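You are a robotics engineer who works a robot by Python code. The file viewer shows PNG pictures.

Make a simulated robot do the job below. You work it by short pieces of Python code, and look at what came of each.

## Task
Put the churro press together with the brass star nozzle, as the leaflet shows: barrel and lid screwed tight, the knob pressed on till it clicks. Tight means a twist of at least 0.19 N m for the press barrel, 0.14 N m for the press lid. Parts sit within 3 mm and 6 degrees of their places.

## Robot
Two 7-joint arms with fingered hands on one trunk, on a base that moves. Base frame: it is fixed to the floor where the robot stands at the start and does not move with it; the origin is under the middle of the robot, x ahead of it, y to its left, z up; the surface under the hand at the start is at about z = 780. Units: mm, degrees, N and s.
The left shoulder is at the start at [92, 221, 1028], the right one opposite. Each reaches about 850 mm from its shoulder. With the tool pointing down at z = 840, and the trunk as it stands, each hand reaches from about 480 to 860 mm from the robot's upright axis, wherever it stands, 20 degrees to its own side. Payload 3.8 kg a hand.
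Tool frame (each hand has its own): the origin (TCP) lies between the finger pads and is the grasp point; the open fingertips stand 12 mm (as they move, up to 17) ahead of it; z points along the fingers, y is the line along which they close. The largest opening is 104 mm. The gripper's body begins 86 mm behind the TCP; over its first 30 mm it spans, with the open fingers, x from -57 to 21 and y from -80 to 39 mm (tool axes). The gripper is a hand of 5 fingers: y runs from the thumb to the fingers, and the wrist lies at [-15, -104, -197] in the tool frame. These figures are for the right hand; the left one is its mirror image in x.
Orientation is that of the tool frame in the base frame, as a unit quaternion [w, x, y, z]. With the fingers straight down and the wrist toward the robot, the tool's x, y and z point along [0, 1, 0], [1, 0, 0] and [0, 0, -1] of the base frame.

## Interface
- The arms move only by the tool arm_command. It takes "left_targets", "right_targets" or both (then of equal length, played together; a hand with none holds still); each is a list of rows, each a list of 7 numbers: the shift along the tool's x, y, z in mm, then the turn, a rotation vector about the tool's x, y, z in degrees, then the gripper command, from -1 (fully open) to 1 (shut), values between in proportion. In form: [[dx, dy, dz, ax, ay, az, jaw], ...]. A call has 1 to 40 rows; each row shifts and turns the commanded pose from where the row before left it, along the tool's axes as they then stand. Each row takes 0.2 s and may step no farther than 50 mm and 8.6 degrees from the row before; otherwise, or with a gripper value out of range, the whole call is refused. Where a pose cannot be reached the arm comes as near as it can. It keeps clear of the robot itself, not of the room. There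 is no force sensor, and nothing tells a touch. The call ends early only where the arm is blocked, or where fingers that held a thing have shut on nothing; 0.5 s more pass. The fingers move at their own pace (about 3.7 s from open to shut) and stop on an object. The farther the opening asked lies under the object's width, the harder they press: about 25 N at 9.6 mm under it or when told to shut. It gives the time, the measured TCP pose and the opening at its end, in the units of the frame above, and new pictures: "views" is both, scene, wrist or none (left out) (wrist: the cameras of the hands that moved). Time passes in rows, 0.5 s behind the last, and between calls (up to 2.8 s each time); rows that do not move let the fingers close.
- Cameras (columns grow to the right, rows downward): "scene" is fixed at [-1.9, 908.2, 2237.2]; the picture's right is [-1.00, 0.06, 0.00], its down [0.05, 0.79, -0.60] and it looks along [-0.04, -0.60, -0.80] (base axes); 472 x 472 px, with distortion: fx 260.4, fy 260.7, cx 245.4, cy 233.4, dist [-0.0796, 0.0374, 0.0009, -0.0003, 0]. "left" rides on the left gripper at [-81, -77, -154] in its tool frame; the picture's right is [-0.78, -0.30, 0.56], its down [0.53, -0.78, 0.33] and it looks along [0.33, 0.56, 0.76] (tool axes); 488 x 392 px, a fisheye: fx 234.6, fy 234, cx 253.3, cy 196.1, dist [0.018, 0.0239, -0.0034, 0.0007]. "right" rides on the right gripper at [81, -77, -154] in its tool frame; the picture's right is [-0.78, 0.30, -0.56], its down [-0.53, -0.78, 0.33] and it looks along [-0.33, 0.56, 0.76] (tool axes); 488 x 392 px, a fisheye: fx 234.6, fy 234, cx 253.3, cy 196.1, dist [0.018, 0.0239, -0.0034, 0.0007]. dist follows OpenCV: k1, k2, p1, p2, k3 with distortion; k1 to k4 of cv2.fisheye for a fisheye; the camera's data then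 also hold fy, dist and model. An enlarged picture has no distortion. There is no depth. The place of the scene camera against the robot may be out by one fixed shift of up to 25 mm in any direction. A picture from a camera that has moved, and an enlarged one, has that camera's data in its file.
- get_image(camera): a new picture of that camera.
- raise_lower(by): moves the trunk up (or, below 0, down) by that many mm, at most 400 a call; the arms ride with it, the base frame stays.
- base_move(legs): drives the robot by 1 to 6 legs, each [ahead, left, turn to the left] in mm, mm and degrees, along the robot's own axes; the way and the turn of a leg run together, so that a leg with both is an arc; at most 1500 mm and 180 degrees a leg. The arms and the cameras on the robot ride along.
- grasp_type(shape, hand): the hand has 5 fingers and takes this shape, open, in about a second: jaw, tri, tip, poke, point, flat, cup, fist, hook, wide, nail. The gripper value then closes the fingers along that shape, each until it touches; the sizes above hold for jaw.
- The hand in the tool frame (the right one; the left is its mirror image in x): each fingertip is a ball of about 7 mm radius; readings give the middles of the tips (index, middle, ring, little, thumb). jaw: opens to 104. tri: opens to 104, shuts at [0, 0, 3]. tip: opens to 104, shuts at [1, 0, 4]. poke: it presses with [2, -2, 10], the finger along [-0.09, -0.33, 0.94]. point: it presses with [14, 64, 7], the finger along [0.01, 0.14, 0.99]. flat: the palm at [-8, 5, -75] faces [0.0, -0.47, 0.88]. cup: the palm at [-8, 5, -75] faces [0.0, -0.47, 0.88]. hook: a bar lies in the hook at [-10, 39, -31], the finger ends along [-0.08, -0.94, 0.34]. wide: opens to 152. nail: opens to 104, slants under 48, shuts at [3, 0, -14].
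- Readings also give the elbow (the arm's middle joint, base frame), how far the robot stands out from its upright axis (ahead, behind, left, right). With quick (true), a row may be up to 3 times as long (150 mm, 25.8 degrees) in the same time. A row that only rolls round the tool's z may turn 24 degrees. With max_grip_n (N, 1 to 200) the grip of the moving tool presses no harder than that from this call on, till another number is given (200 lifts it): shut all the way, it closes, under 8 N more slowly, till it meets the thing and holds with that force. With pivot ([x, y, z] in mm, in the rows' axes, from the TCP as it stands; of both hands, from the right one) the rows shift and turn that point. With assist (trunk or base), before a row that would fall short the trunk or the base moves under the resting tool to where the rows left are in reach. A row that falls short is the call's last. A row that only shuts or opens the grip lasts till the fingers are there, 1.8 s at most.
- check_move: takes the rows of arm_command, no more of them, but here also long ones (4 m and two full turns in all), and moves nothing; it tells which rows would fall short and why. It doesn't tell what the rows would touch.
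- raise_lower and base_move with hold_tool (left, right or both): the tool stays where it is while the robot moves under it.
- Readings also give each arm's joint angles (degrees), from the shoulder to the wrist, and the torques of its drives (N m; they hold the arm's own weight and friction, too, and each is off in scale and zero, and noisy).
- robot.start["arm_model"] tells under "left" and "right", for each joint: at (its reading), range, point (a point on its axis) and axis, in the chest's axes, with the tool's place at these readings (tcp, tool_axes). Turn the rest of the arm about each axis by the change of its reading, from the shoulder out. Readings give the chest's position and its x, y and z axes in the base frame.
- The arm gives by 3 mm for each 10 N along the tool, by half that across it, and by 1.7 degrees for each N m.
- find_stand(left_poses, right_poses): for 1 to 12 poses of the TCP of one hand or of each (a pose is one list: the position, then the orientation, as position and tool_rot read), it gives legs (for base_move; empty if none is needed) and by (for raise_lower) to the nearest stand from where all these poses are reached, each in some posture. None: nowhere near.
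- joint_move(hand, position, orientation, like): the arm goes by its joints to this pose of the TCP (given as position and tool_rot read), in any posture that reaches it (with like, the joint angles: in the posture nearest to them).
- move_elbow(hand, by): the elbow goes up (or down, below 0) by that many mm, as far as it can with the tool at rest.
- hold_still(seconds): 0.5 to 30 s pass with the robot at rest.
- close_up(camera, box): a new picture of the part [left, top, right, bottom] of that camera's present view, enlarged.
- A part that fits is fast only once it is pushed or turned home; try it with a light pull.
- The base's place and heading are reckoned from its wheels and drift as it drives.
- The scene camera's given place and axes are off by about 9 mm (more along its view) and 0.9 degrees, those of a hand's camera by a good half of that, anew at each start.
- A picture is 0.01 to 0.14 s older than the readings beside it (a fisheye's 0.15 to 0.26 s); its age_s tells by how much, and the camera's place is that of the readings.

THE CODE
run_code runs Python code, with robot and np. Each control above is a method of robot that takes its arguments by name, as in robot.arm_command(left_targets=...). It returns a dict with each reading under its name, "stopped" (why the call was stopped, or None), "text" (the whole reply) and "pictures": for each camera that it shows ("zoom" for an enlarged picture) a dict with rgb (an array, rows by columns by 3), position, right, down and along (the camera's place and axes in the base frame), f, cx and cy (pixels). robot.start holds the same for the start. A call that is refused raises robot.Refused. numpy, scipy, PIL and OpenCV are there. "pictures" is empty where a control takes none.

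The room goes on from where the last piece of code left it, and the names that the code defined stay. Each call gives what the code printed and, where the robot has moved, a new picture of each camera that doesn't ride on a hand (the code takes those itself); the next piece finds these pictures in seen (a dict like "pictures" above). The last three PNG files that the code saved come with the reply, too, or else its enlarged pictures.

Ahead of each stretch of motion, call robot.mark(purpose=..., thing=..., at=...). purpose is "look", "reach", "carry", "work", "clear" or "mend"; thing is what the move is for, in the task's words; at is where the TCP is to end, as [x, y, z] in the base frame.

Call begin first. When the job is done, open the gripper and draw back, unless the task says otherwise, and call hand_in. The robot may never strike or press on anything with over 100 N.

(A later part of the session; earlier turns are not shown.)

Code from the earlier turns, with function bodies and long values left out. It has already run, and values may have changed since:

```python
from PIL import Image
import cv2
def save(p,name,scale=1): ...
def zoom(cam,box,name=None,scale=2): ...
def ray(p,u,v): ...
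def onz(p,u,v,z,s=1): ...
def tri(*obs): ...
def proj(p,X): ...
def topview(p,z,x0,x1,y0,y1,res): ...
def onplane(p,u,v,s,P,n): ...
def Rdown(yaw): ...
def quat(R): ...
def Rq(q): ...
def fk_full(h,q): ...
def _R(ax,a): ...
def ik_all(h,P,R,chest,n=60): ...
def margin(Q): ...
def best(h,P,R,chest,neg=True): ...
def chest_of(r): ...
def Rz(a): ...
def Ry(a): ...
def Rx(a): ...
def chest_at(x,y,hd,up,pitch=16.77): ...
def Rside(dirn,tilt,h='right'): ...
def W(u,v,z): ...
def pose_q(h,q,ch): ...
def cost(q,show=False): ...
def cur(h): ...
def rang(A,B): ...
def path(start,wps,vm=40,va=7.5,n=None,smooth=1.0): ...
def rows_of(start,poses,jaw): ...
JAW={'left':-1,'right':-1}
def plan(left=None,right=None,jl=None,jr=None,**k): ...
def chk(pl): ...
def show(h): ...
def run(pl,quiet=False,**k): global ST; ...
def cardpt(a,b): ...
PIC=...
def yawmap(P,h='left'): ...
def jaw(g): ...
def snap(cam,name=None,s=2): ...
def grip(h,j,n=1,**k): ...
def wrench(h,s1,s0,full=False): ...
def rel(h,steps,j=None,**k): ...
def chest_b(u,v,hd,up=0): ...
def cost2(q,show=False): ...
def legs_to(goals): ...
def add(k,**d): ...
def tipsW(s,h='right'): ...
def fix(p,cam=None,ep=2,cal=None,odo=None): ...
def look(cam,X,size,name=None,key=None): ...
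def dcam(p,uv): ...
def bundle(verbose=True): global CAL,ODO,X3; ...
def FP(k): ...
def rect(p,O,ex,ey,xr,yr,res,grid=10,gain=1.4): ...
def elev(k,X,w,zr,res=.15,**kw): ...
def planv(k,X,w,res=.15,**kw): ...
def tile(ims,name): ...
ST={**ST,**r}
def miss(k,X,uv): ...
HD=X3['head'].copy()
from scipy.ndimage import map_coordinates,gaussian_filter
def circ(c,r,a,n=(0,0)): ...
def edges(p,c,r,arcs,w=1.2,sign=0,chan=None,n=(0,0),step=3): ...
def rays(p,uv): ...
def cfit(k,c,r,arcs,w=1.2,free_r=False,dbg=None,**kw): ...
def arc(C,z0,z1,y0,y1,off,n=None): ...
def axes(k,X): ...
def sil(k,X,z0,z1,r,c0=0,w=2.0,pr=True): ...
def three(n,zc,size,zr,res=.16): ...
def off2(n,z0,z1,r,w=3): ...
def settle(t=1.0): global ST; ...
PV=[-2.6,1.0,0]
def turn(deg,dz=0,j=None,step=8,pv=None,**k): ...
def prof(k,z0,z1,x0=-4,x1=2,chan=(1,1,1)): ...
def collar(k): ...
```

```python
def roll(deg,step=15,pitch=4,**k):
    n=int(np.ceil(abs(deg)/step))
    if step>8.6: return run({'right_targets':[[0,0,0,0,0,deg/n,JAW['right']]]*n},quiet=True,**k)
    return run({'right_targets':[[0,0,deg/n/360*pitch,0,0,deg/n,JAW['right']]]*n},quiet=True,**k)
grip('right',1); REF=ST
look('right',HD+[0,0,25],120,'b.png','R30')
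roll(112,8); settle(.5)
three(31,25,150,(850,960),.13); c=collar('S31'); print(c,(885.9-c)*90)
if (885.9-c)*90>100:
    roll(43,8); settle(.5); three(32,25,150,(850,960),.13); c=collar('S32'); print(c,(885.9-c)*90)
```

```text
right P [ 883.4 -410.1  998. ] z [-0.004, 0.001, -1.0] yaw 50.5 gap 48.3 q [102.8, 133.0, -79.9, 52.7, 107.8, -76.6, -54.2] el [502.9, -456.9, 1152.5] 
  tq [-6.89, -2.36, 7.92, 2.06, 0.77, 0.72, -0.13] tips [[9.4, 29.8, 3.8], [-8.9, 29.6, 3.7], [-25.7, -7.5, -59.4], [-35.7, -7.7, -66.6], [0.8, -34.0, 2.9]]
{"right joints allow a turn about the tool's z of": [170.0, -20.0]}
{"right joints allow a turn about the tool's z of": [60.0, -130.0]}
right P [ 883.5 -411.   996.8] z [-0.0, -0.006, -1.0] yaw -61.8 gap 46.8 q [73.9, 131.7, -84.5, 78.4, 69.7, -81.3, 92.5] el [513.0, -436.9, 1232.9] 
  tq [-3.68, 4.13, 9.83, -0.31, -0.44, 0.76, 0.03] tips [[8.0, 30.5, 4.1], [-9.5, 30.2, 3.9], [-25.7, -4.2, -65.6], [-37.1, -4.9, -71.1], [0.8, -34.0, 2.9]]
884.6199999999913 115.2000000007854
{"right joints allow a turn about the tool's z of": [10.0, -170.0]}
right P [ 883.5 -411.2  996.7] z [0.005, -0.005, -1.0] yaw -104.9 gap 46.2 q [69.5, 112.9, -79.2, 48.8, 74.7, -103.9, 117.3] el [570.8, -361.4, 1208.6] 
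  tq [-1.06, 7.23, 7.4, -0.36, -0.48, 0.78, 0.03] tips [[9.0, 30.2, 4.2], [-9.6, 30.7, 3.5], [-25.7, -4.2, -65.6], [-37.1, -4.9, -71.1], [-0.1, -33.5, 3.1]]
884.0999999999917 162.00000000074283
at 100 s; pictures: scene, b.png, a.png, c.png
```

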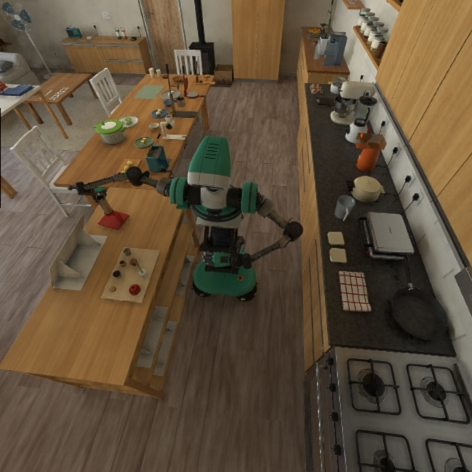

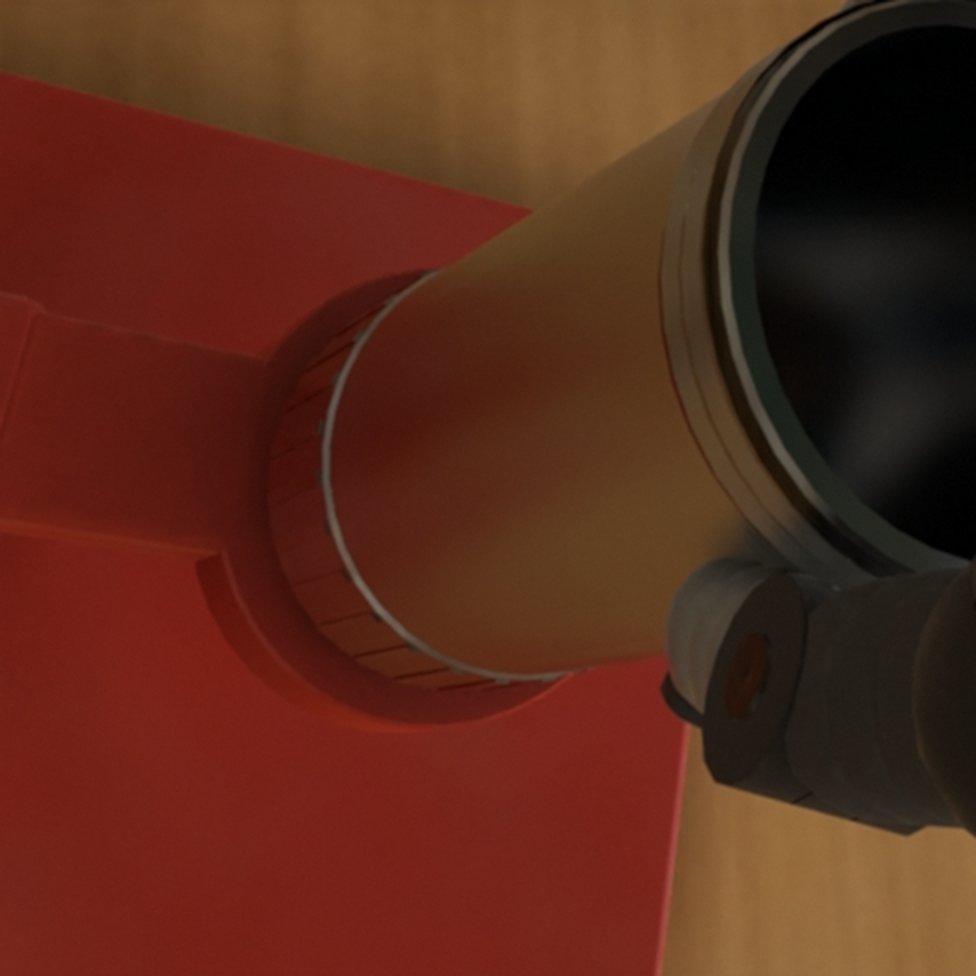

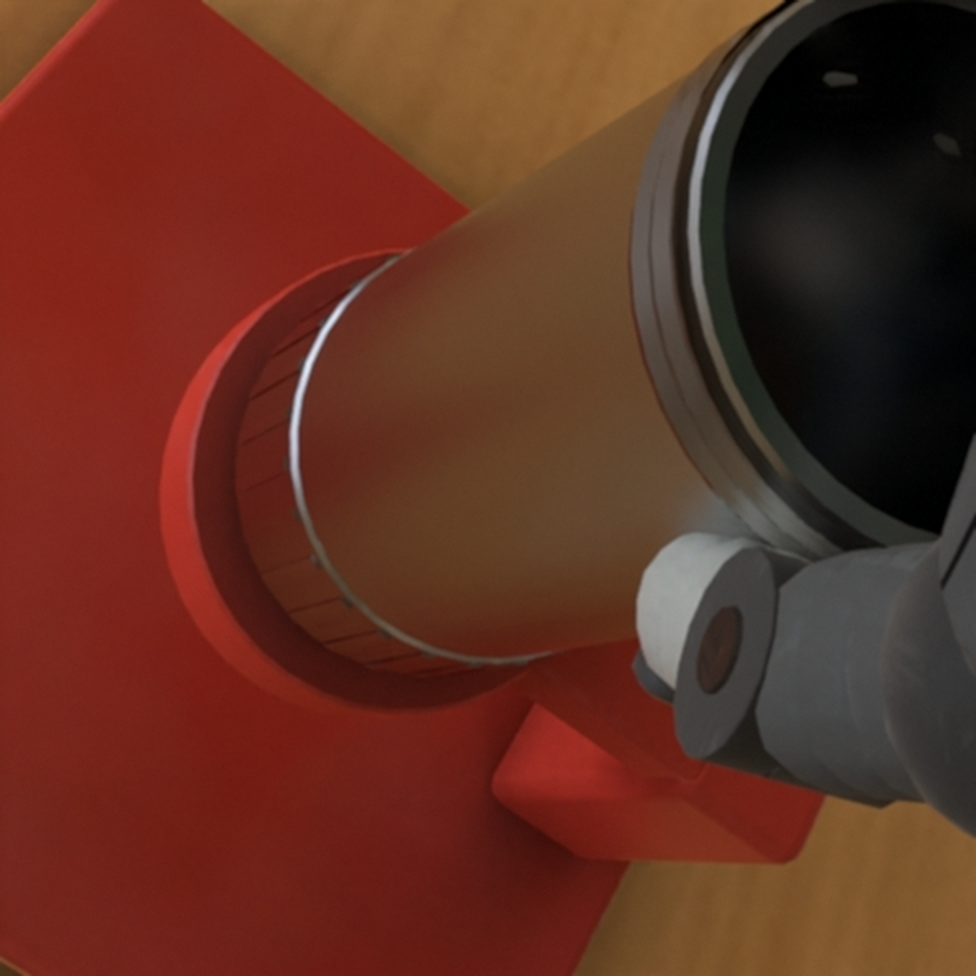

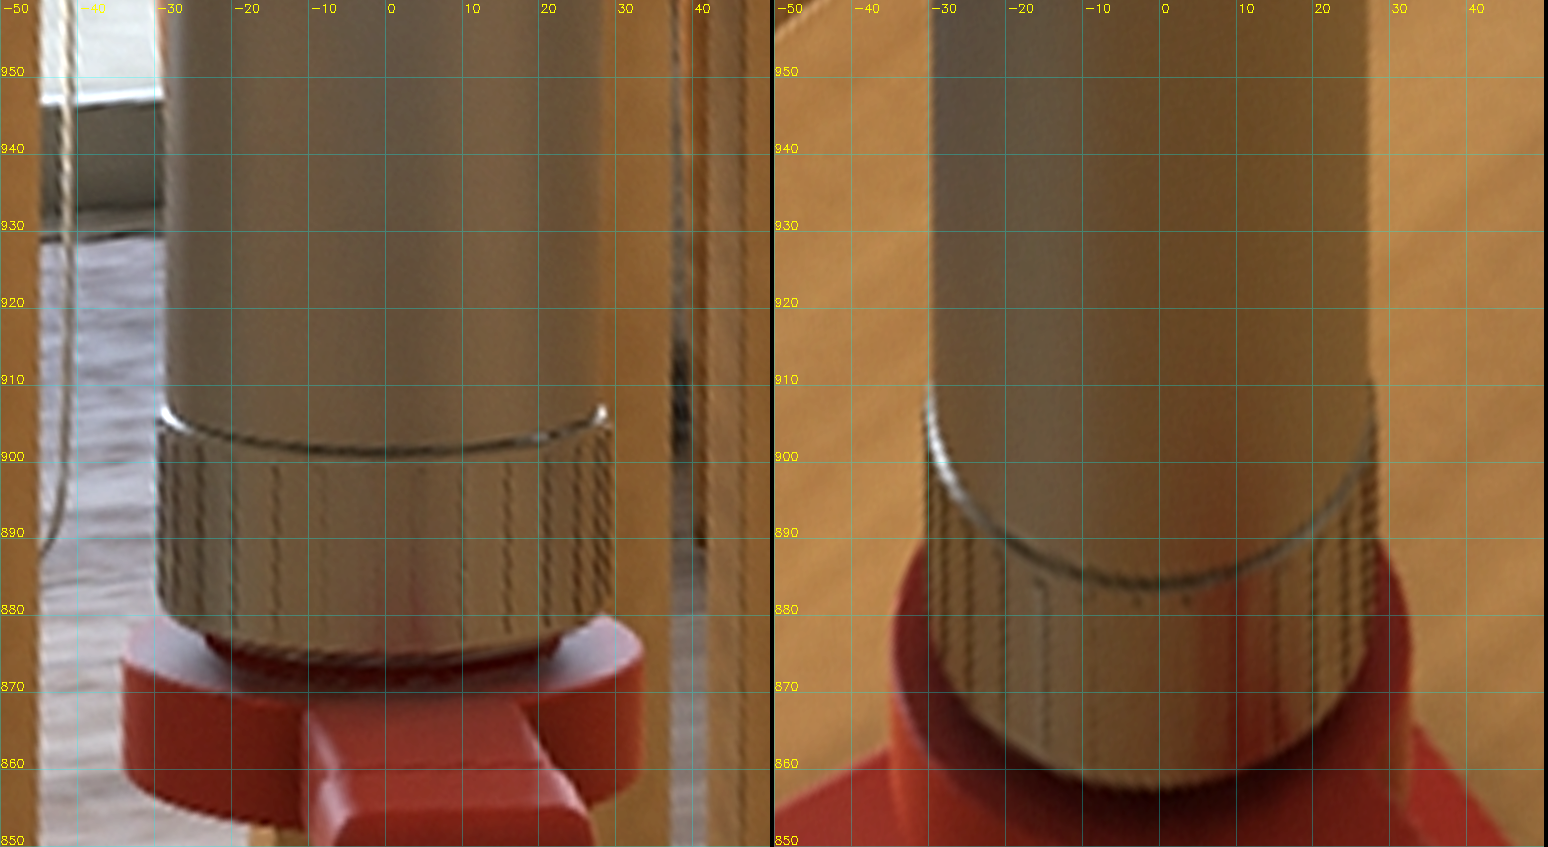

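```python
def rewind(deg,g=70,dz=0):
    run({'right_targets':[[0,0,0,0,0,0,jaw(g)]]},quiet=True)
    assert ST['right_finger_gap']>g-5
    n=int(np.ceil(deg/20))+1; w=np.ones(n); w[[0,-1]]=.5; w=w/w.sum()*deg
    run({'right_targets':[[0,0,0,0,0,-float(a),JAW['right']] for a in w]},quiet=True)
rewind(155); grip('right',1); REF=ST; c0=884.1; N=33
for d in (48,56,51):
    roll(d,8); settle(.5); three(N,25,150,(850,960),.13); c=collar('S%d'%N); N+=1; print(d,c,(c0-c)*87)
    if (c0-c)*87<d-9: break
    c0=c
```

```text
{"right joints allow a turn about the tool's z of": [10.0, -170.0]}
{"right joints allow a turn about the tool's z of": [170.0, -20.0]}
right P [ 883.2 -408.4  996.2] z [-0.002, 0.001, -1.0] yaw 50.4 gap 46.6 q [101.8, 133.4, -80.9, 53.2, 109.4, -75.5, -54.3] el [503.3, -456.9, 1154.5] 
  tq [-7.48, -1.28, 7.7, 2.09, 0.57, 0.47, -0.13] tips [[8.9, 28.8, 3.1], [-9.0, 29.4, 3.6], [-23.2, -7.6, -60.1], [-36.2, -8.6, -65.6], [0.8, -34.9, 2.7]]
{"right joints allow a turn about the tool's z of": [170.0, -20.0]}
{"right joints allow a turn about the tool's z of": [120.0, -70.0]}
right P [ 884.6 -407.7  995. ] z [0.002, -0.004, -1.0] yaw 2.4 gap 45.7 q [88.2, 144.9, -87.6, 81.6, 87.3, -52.5, 16.9] el [455.6, -488.3, 1198.7] 
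  tq [-6.59, 2.02, 10.01, -0.34, -0.12, 0.96, -0.11] tips [[8.8, 27.6, 3.8], [-8.5, 29.2, 4.1], [-25.1, -4.1, -66.1], [-36.6, -5.5, -70.9], [0.2, -35.0, 4.0]]
48 883.6199999999922 41.760000000684045
{"right joints allow a turn about the tool's z of": [60.0, -120.0]}
right P [ 883.4 -411.   994.1] z [0.005, -0.003, -1.0] yaw -54.1 gap 46.1 q [72.1, 134.8, -85.7, 81.5, 71.5, -74.5, 87.5] el [502.6, -441.1, 1243.1] 
  tq [-4.63, 5.25, 9.06, -0.73, -0.29, 0.11, -0.09] tips [[8.6, 28.9, 4.4], [-9.7, 29.6, 3.9], [-25.1, -4.1, -66.1], [-36.6, -5.5, -70.9], [1.0, -34.4, 3.3]]
56 882.9599999999928 57.41999999994778
{"right joints allow a turn about the tool's z of": [10.0, -170.0]}
right P [ 883.3 -410.8  993.7] z [-0.001, -0.01, -1.0] yaw -105.1 gap 45.9 q [65.8, 112.9, -79.2, 48.4, 78.1, -102.7, 117.4] el [569.5, -362.1, 1212.5] 
  tq [-1.24, 8.4, 6.91, -0.44, -0.15, -0.04, -0.13] tips [[8.6, 28.9, 4.4], [-9.4, 29.0, 3.7], [-25.1, -4.1, -66.1], [-36.6, -5.5, -70.9], [0.1, -34.3, 2.7]]
51 882.3999999999933 48.71999999995569
at 113 s; pictures: scene, a.png, c.png
```

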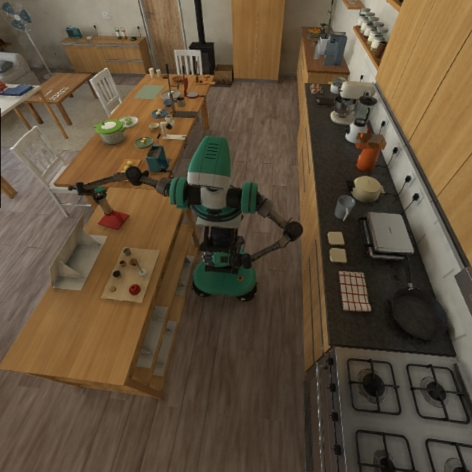

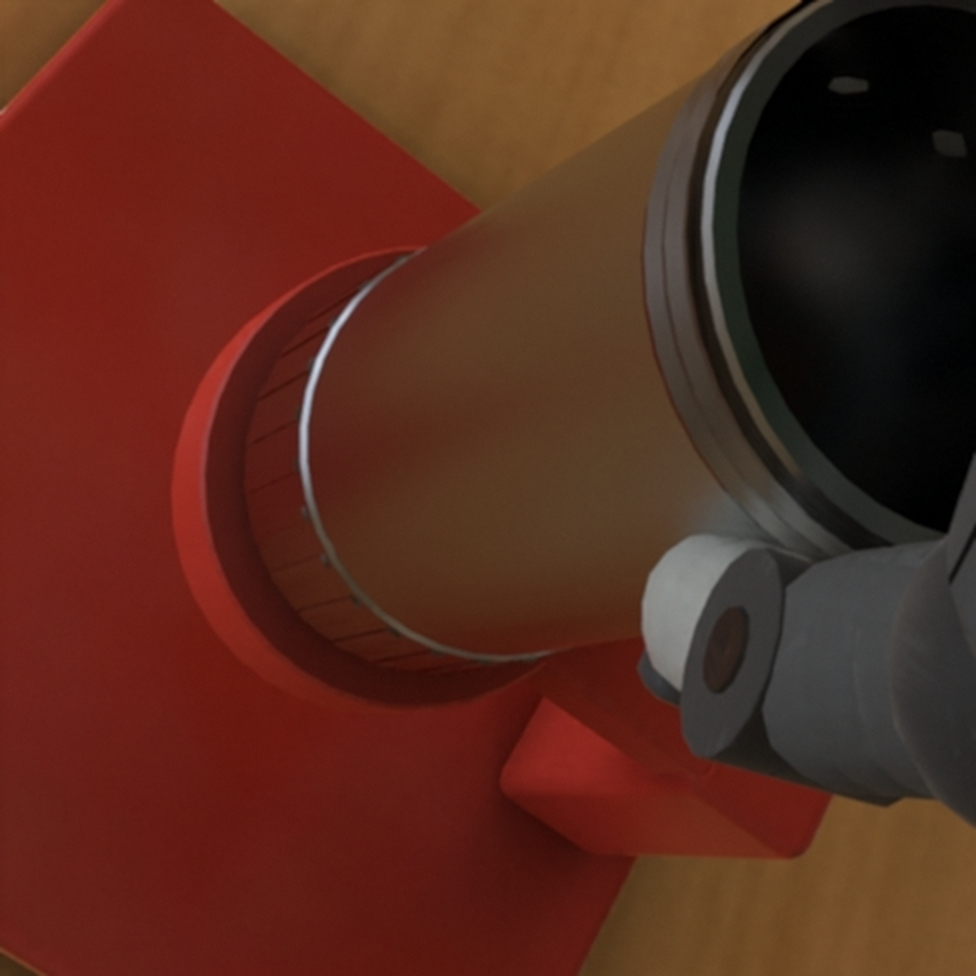

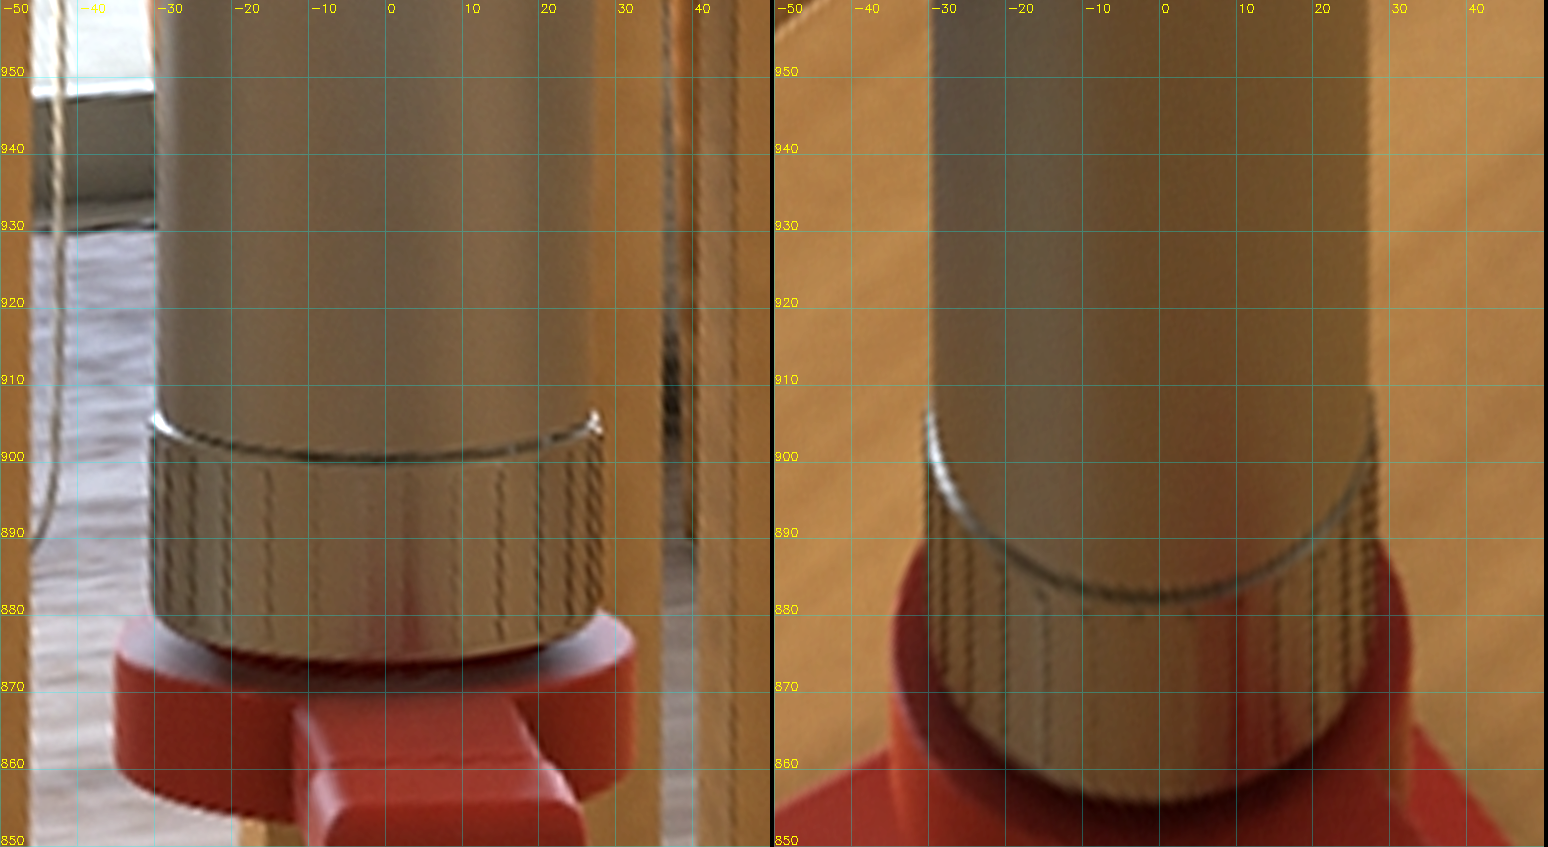

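```python
rewind(155); grip('right',1,max_grip_n=20); REF=ST; c0=882.4
look('right',HD+[0,0,25],120,'b.png','R%d'%N); N+=1
for d in (56,48,51):
    roll(d,8); settle(.5); three(N,25,150,(850,960),.13); c=collar('S%d'%N); N+=1; print(d,c,(c0-c)*87)
    if (c0-c)*87<d-9: break
    c0=c
print(N)
```

```text
{"right joints allow a turn about the tool's z of": [10.0, -170.0]}
{"right joints allow a turn about the tool's z of": [170.0, -20.0]}
right P [ 883.2 -408.4  995.1] z [-0.001, -0.002, -1.0] yaw 50.4 gap 45.7 q [100.9, 133.3, -81.5, 53.0, 110.6, -75.0, -54.7] el [502.8, -454.3, 1155.6] 
  tq [-7.41, -1.2, 7.48, 1.66, 0.51, 0.32, -0.1] tips [[8.9, 28.0, 3.6], [-9.0, 28.1, 3.7], [-25.0, -7.1, -61.2], [-35.9, -8.2, -66.6], [-1.4, -35.9, 2.6]]
{"right joints allow a turn about the tool's z of": [170.0, -20.0]}
{"right joints allow a turn about the tool's z of": [110.0, -70.0]}
right P [ 883.7 -409.8  994.6] z [0.004, -0.002, -1.0] yaw -5.8 gap 44.2 q [83.1, 145.1, -88.8, 84.2, 84.0, -50.9, 30.6] el [455.7, -481.5, 1220.5] 
  tq [-6.46, 2.4, 7.19, 1.54, 0.85, -0.42, -0.11] tips [[8.9, 28.0, 3.6], [-9.2, 28.9, 3.5], [-24.9, -4.8, -65.7], [-37.4, -5.1, -70.1], [-1.3, -35.3, 3.8]]
56 881.7599999999939 55.680000000532914
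{"right joints allow a turn about the tool's z of": [60.0, -120.0]}
right P [ 884.  -411.1  993.3] z [0.004, -0.007, -1.0] yaw -53.6 gap 44.2 q [69.6, 134.8, -86.1, 81.4, 73.3, -72.6, 87.8] el [502.5, -438.3, 1250.3] 
  tq [-3.95, 4.68, 7.81, 0.03, 0.41, 0.15, -0.17] tips [[8.9, 28.0, 3.6], [-9.2, 28.9, 3.5], [-24.9, -4.8, -65.7], [-37.4, -5.1, -70.1], [-1.3, -35.3, 3.8]]
48 881.1999999999944 48.71999999995569
{"right joints allow a turn about the tool's z of": [10.0, -170.0]}
right P [ 882.2 -412.1  993.1] z [0.0, -0.012, -1.0] yaw -104.9 gap 43.7 q [63.1, 113.0, -79.3, 48.5, 80.5, -101.6, 117.8] el [570.3, -358.3, 1219.3] 
  tq [-0.9, 8.25, 7.6, -0.77, -0.18, 0.99, 0.0] tips [[9.2, 29.3, 4.2], [-9.2, 28.9, 3.5], [-24.9, -4.8, -65.7], [-37.4, -5.1, -70.1], [-1.3, -35.3, 3.8]]
51 880.6799999999948 45.239999999958854
40
at 126 s; pictures: scene, b.png, a.png, c.png
```

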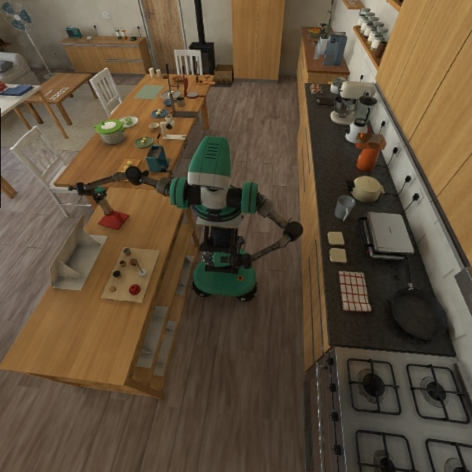

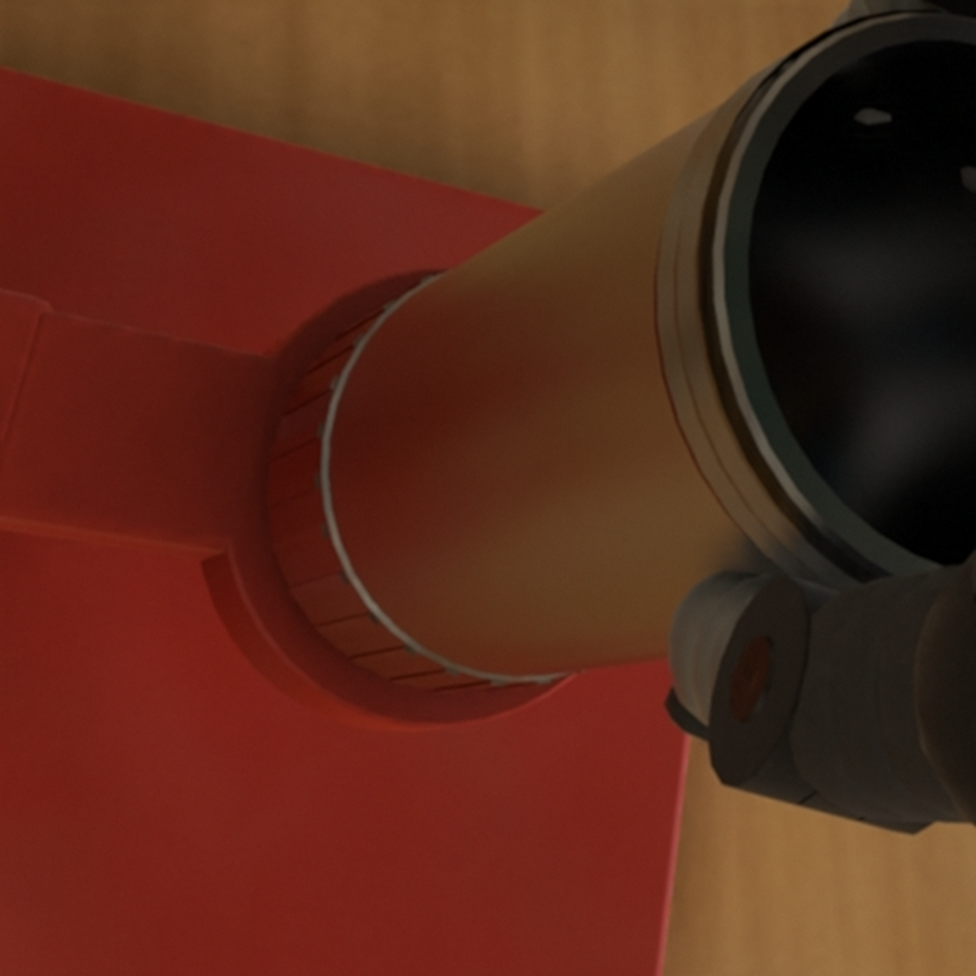

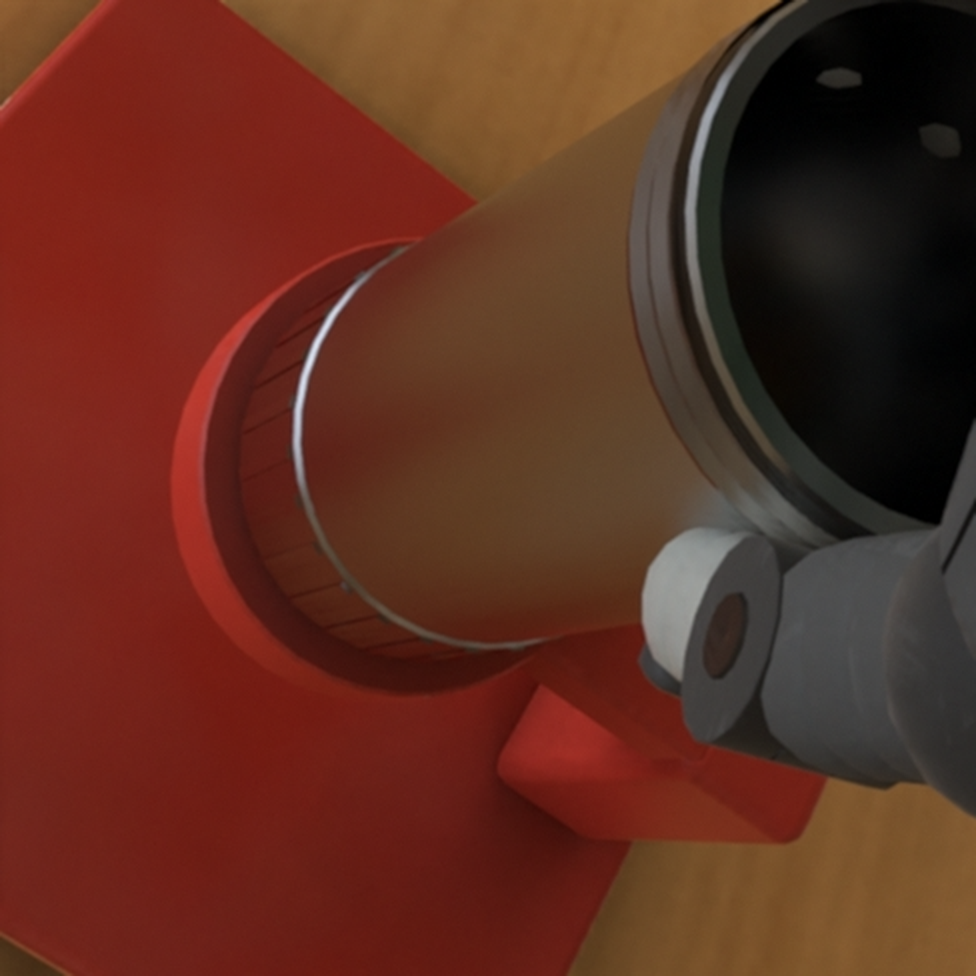

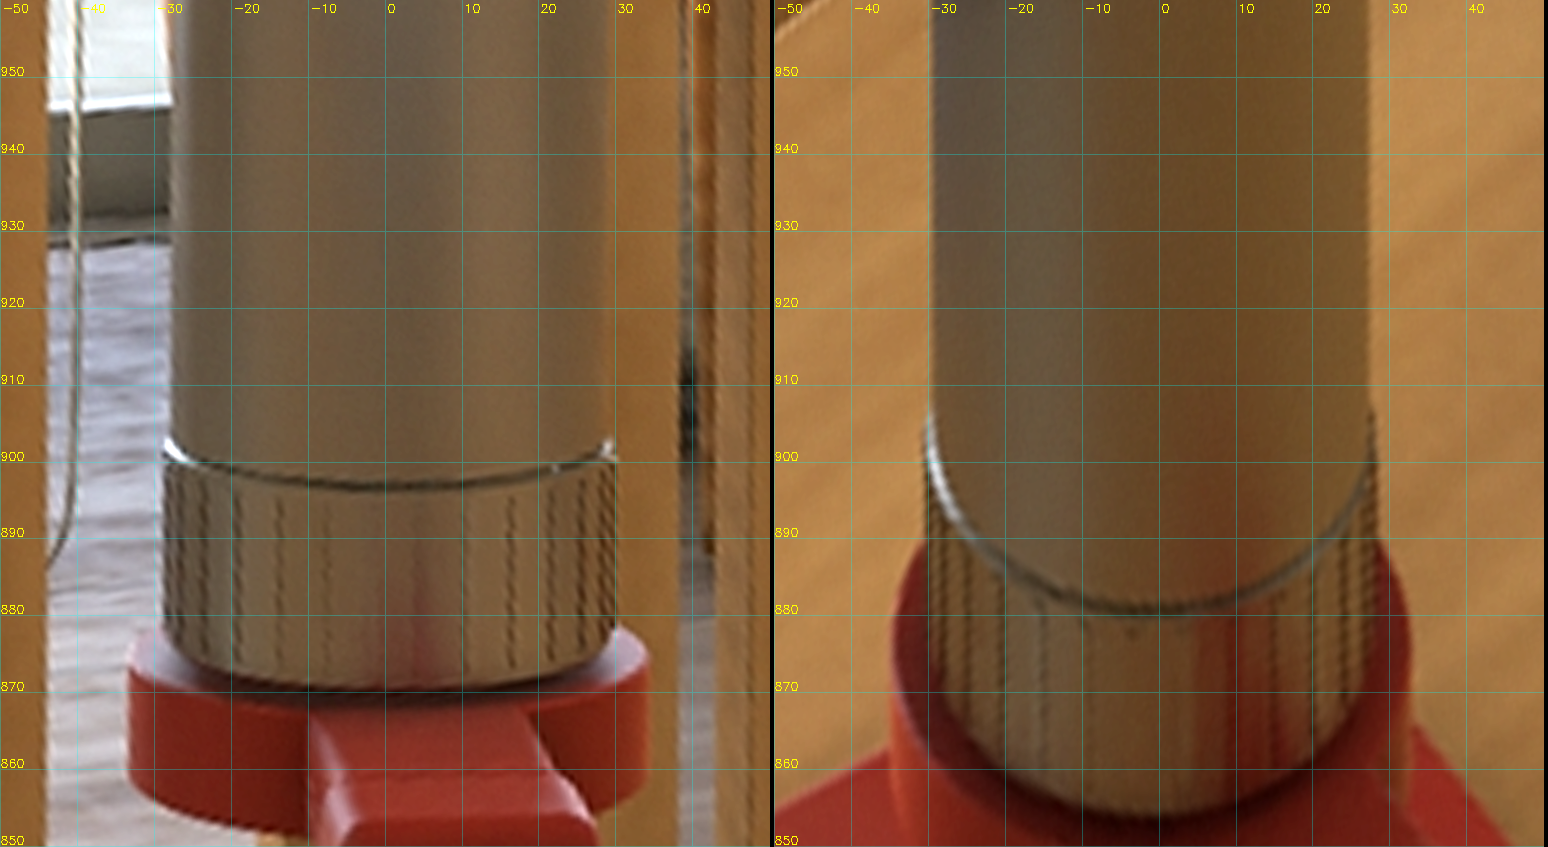

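```python
rewind(155); grip('right',1); REF=ST; c0=880.68
look('right',HD+[0,0,25],120,'b.png','R%d'%N); N+=1
for d in (40,40,40,35):
    roll(d,8); settle(.5); three(N,25,150,(850,960),.13); c=collar('S%d'%N); N+=1; print(d,c,(c0-c)*88)
    if (c0-c)*88<d-9: break
    c0=c
print(N)
```

```text
{"right joints allow a turn about the tool's z of": [10.0, -170.0]}
{"right joints allow a turn about the tool's z of": [170.0, -20.0]}
right P [ 882.7 -410.2  993.3] z [-0.004, 0.001, -1.0] yaw 50.5 gap 45.4 q [100.5, 133.2, -82.2, 52.5, 111.8, -74.7, -55.2] el [504.3, -458.6, 1158.8] 
  tq [-7.35, -1.65, 7.34, 1.82, 0.68, 0.25, -0.09] tips [[8.8, 28.9, 3.3], [-8.8, 29.1, 3.8], [-25.1, -7.2, -60.3], [-35.6, -8.0, -66.9], [-0.7, -33.6, 3.3]]
{"right joints allow a turn about the tool's z of": [170.0, -20.0]}
{"right joints allow a turn about the tool's z of": [130.0, -60.0]}
right P [ 883.7 -408.1  992. ] z [0.0, -0.003, -1.0] yaw 10.4 gap 43.9 q [88.3, 144.7, -88.6, 78.9, 95.5, -50.9, 3.5] el [457.2, -488.1, 1198.6] 
  tq [-6.66, 0.49, 9.83, 0.59, 0.56, 0.92, -0.03] tips [[8.8, 28.9, 3.3], [-8.8, 29.1, 3.8], [-24.9, -3.9, -65.6], [-37.5, -5.9, -70.5], [-2.5, -34.3, 2.2]]
40 880.2399999999952 38.720000000414984
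{"right joints allow a turn about the tool's z of": [90.0, -100.0]}
right P [ 882.7 -410.6  992.8] z [0.0, -0.004, -1.0] yaw -29.7 gap 43.9 q [71.6, 141.2, -89.2, 85.9, 76.9, -56.6, 65.0] el [474.7, -460.6, 1257.0] 
  tq [-5.0, 3.48, 9.17, -0.05, 0.27, 0.8, 0.01] tips [[8.8, 28.9, 3.3], [-8.8, 29.1, 3.8], [-24.9, -3.9, -65.6], [-37.5, -5.9, -70.5], [-1.0, -35.0, 2.3]]
40 879.7599999999957 42.23999999996158
{"right joints allow a turn about the tool's z of": [50.0, -140.0]}
right P [ 883.3 -411.   991.4] z [0.001, -0.004, -1.0] yaw -69.9 gap 43.9 q [63.4, 129.2, -84.6, 74.8, 78.5, -79.9, 100.2] el [522.1, -414.1, 1256.7] 
  tq [-2.53, 6.06, 8.7, -0.87, 0.13, 0.65, -0.06] tips [[9.0, 29.8, 3.7], [-8.9, 29.9, 3.7], [-24.9, -3.9, -65.6], [-37.5, -5.9, -70.5], [-0.7, -31.9, 2.9]]
40 879.1999999999962 49.27999999995518
{"right joints allow a turn about the tool's z of": [10.0, -170.0]}
right P [ 883.5 -411.   991. ] z [-0.0, -0.002, -1.0] yaw -104.5 gap 43.8 q [59.4, 113.4, -79.6, 48.8, 84.5, -99.5, 118.0] el [571.7, -355.2, 1224.4] 
  tq [-1.15, 9.53, 6.68, -1.45, -0.14, 0.49, 0.03] tips [[9.0, 29.8, 3.7], [-8.9, 29.9, 3.7], [-24.9, -3.9, -65.6], [-37.5, -5.9, -70.5], [-2.0, -33.0, 3.3]]
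35 878.9199999999964 24.63999999997759
45
at 139 s; pictures: scene, b.png, a.png, c.png
```

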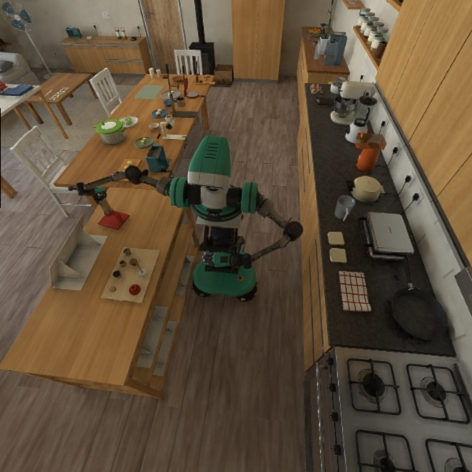

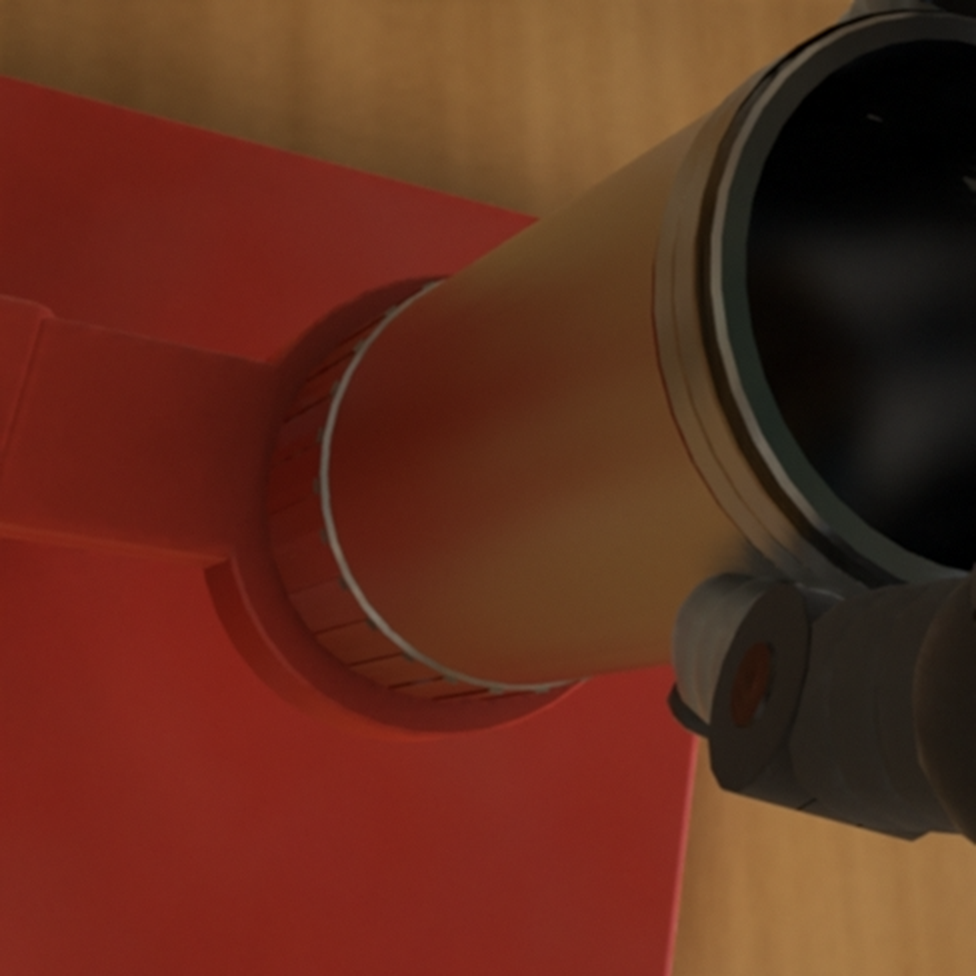

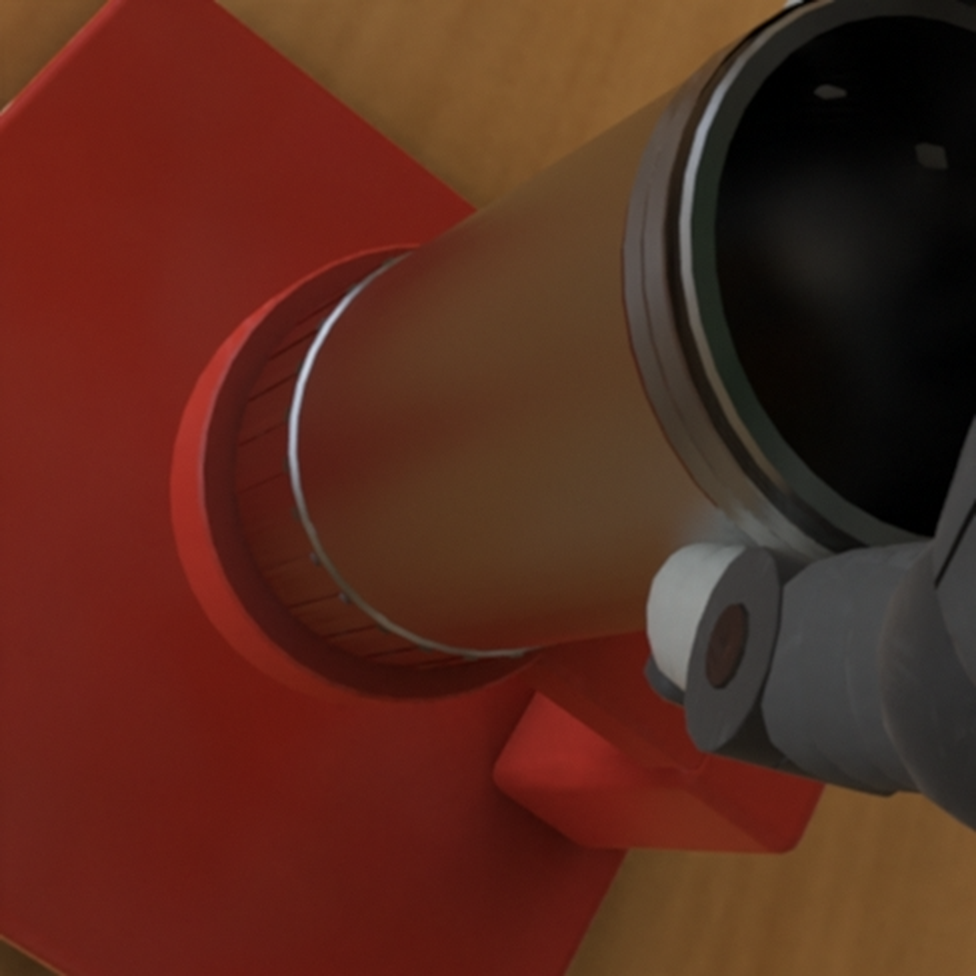

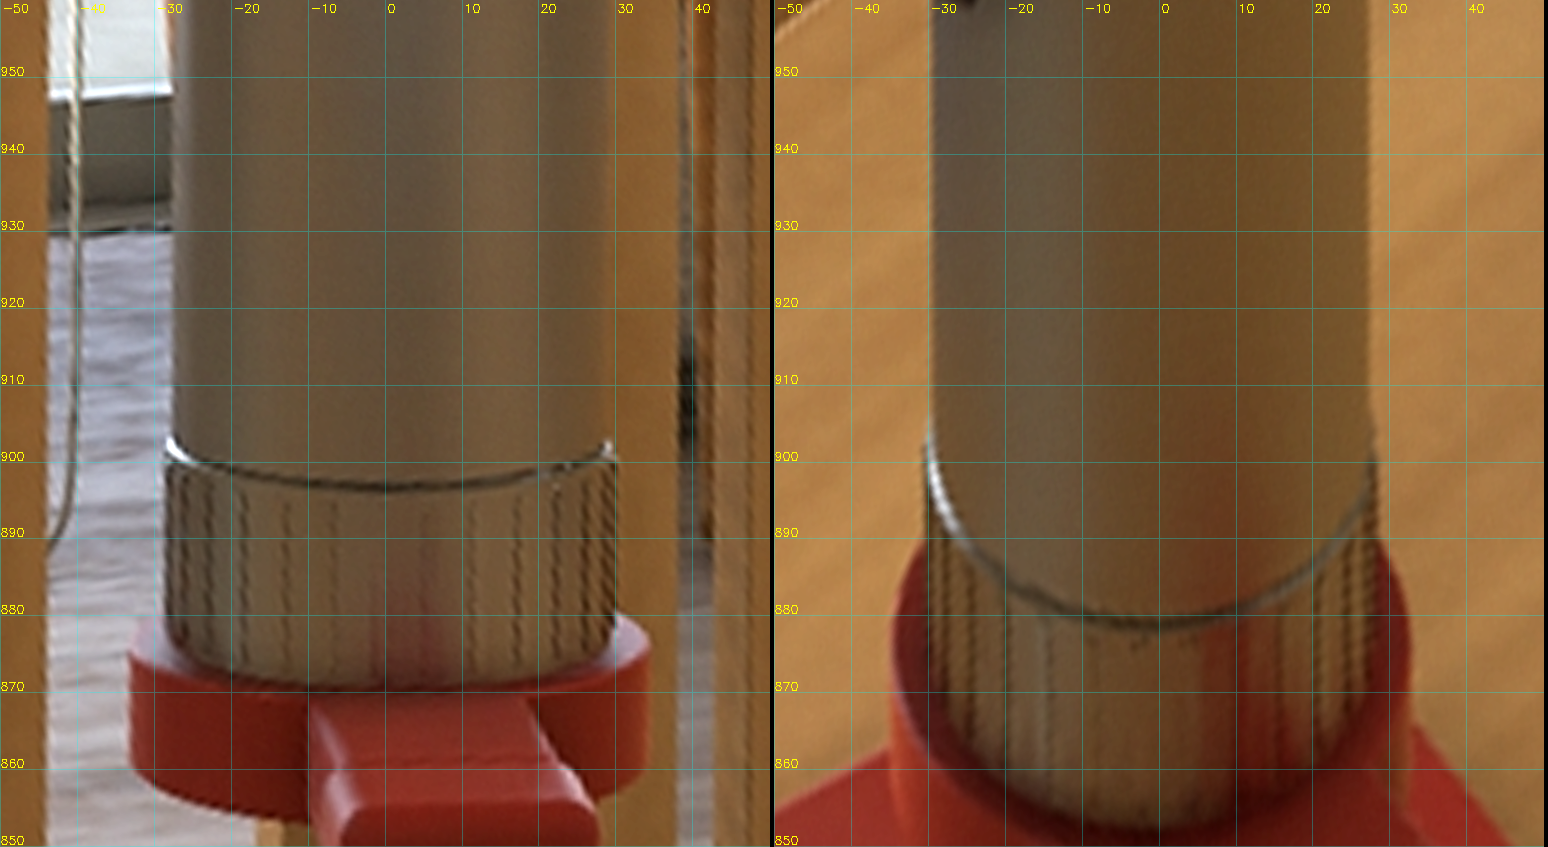

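```python
def ribs(k,zc=890,r=29.3,nrib=28,h=7,c=None,amax=62,out=False):
    p=FP(k); ex,d=axes(k,HD)
    c0=sil(k,HD,863,872,33.6,0,2.5,pr=False) if c is None else c
    a=np.radians(np.arange(-amax,amax,.25)); zs=np.arange(zc-h,zc+h,.5)
    P=np.array([*HD[:2],0.])+c0*ex+(np.sin(a)[:,None]*ex-np.cos(a)[:,None]*d)[None]*r+zs[:,None,None]*np.array([0,0,1.]); uv=proj(p,P.reshape(-1,3))
    v=map_coordinates(p['rgb'].astype(float).sum(2),[uv[:,1],uv[:,0]],order=3).reshape(len(zs),-1).mean(0); v=v/gaussian_filter(v,30)-1
    if out: return a,v
    f=(v*np.exp(1j*nrib*a)).mean(); return (-np.degrees(np.angle(f))/nrib)%(360/nrib)
a,v=ribs('L44',out=True); print({n:round(abs((v*np.exp(1j*n*a)).mean())*1000) for n in range(22,35)})
cum={26:0,27:72,28:155,31:267,32:310,33:358,34:414,35:465,37:521,38:569,39:620,41:660,42:700,43:740,44:775}
for n,t in cum.items(): print(n,t,'%.1f %.1f'%((ribs('S%d'%n,898-t/90)-t)%(360/28),(ribs('L%d'%n,898-t/90)-t)%(360/28)))
```

```text
{22: 14, 23: 11, 24: 8, 25: 22, 26: 24, 27: 9, 28: 14, 29: 29, 30: 27, 31: 10, 32: 9, 33: 15, 34: 7}
26 0 11.5 9.1
27 72 0.1 9.7
28 155 11.2 2.2
31 267 12.4 9.5
32 310 11.2 8.4
33 358 9.4 6.0
34 414 11.6 8.8
35 465 10.2 12.8
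37 521 9.7 12.2
38 569 9.7 0.2
39 620 10.1 7.5
41 660 8.5 6.2
42 700 10.2 6.9
43 740 9.8 7.2
44 775 8.0 5.2
at 139 s; pictures: none, as the robot has not moved
```

```python
def unwrap(k,zt,r,off=(-0.5,0),a0=-115,a1=25,h=12):
    p=FP(k); s=PIC[k][0]['st']; P=np.array(s['right_position']);R=Rq(s['right_tool_rot'])
    a=np.radians(np.arange(a0,a1,.1)); zs=np.arange(zt-h,zt+h,.2)
    X=np.stack([off[0]+r*np.cos(a)[None]+0*zs[:,None],off[1]+r*np.sin(a)[None]+0*zs[:,None],zs[:,None]+0*a],-1).reshape(-1,3)@R.T+P
    m=proj(p,X).astype(np.float32); im=cv2.remap(p['rgb'],m[:,0].reshape(len(zs),-1),m[:,1].reshape(len(zs),-1),cv2.INTER_CUBIC)
    im=np.clip(im*2.0,0,255).astype(np.uint8); cv2.putText(im,k,(2,14),0,.5,(255,255,0)); im[:6,::100]=255; return im
Image.fromarray(np.vstack([unwrap('R%d'%n,102,29.3,h=16) for n in (40,41,42,43,44)])).save('a.png')
```

```text
at 139 s; pictures: a.png
```

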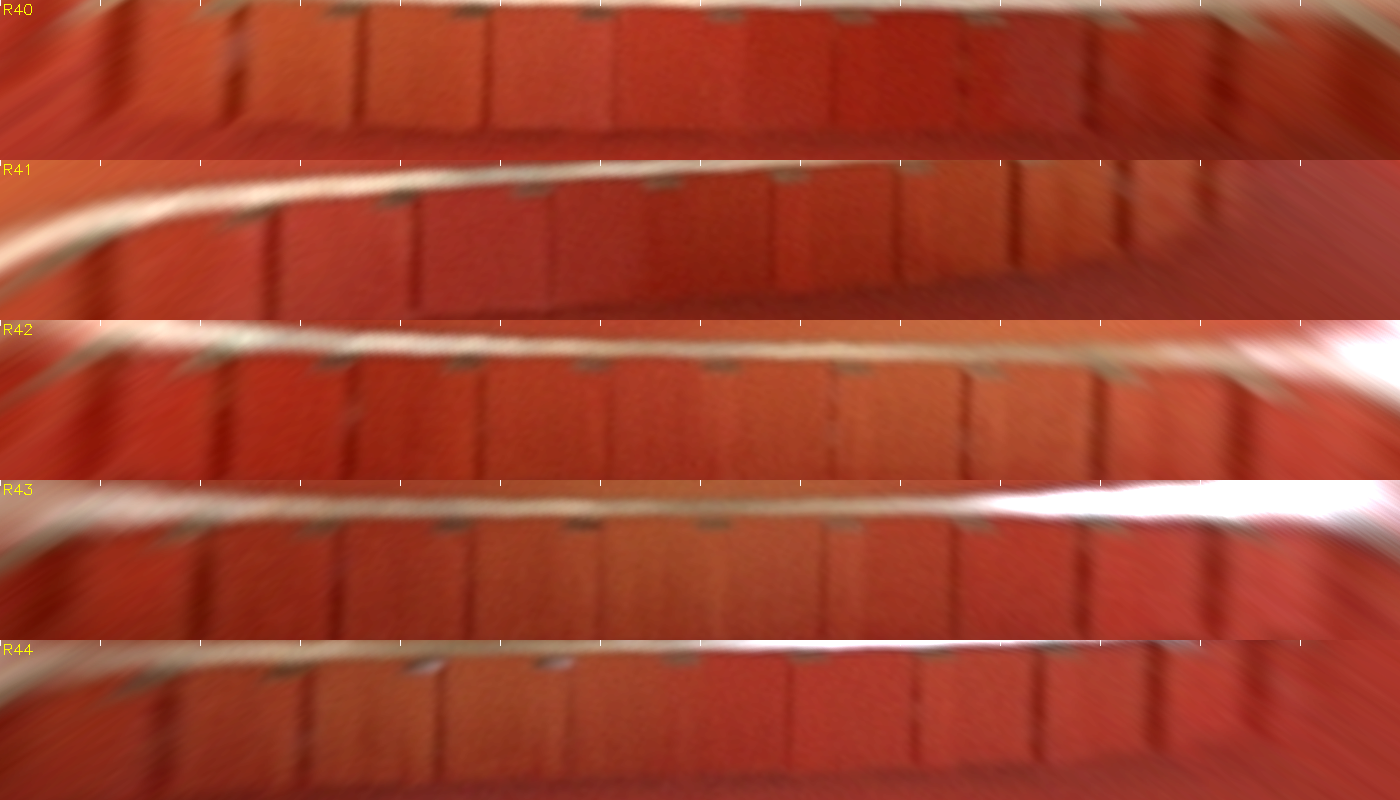

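```python
rewind(100); grip('right',1); settle(.5); REF=ST
three(N,25,150,(850,960),.13); c0=collar('S%d'%N); ph=ribs('S%d'%N,889,c=-.95); print(c0,ph); N+=1
for d in (16,16):
    roll(d,8); settle(.5); three(N,25,150,(850,960),.13); c=collar('S%d'%N); print(d,c,(c0-c)*88,'phase',ribs('S%d'%N,889,c=-.95)); N+=1
print(N)
tile([elev('S%d'%n,HD,36,(850,910),.12) for n in (N-3,N-2,N-1)],'b.png')
```

```text
{"right joints allow a turn about the tool's z of": [10.0, -170.0]}
{"right joints allow a turn about the tool's z of": [110.0, -70.0]}
right P [ 884.2 -408.3  991.4] z [-0.004, -0.001, -1.0] yaw -4.8 gap 45.9 q [79.8, 144.6, -90.3, 83.5, 88.0, -48.0, 29.1] el [459.1, -482.4, 1230.5] 
  tq [-7.04, 4.04, 8.76, -1.55, -0.18, 0.43, -0.15] tips [[9.5, 28.2, 4.1], [-9.2, 30.0, 2.9], [-24.7, -6.5, -60.2], [-36.0, -6.6, -65.7], [0.3, -34.0, 2.8]]
{"right joints allow a turn about the tool's z of": [110.0, -70.0]}
right P [ 884.2 -408.3  991.4] z [-0.004, -0.001, -1.0] yaw -4.8 gap 45.6 q [79.8, 144.5, -90.3, 83.5, 88.0, -48.0, 29.1] el [459.1, -482.4, 1230.5] 
  tq [-6.72, 4.42, 8.56, -1.35, -0.24, 0.5, -0.17] tips [[9.5, 28.2, 4.1], [-9.2, 30.0, 2.9], [-24.5, -6.9, -64.0], [-36.2, -7.0, -69.1], [0.3, -34.0, 2.8]]
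878.8799999999965 9.61268611802074
{"right joints allow a turn about the tool's z of": [100.0, -90.0]}
right P [ 885.3 -405.8  991. ] z [0.003, -0.005, -1.0] yaw -19.9 gap 44.2 q [73.3, 143.0, -90.1, 86.2, 80.3, -51.0, 53.4] el [466.3, -469.7, 1248.6] 
  tq [-5.78, 7.38, 7.14, -2.18, -0.1, -0.58, 0.09] tips [[10.4, 28.0, 4.5], [-7.5, 30.8, 3.3], [-24.5, -5.4, -65.1], [-37.0, -5.2, -70.5], [-4.0, -34.2, 1.8]]
16 878.8199999999965 5.279999999995198 phase 5.315456636177808
{"right joints allow a turn about the tool's z of": [80.0, -100.0]}
right P [ 882.9 -409.8  990.8] z [0.005, -0.006, -1.0] yaw -35.6 gap 43.3 q [68.5, 139.9, -89.0, 85.7, 76.6, -58.4, 72.5] el [483.8, -454.1, 1263.3] 
  tq [-4.54, 6.16, 8.39, -1.25, 0.11, 0.37, 0.48] tips [[9.8, 29.4, 4.7], [-9.0, 30.1, 4.6], [-24.5, -5.4, -65.1], [-37.0, -5.2, -70.5], [-4.0, -34.2, 1.8]]
16 878.7599999999966 10.559999999990396 phase 10.3691604059619
48
at 147 s; pictures: scene, a.png, c.png, b.png
```

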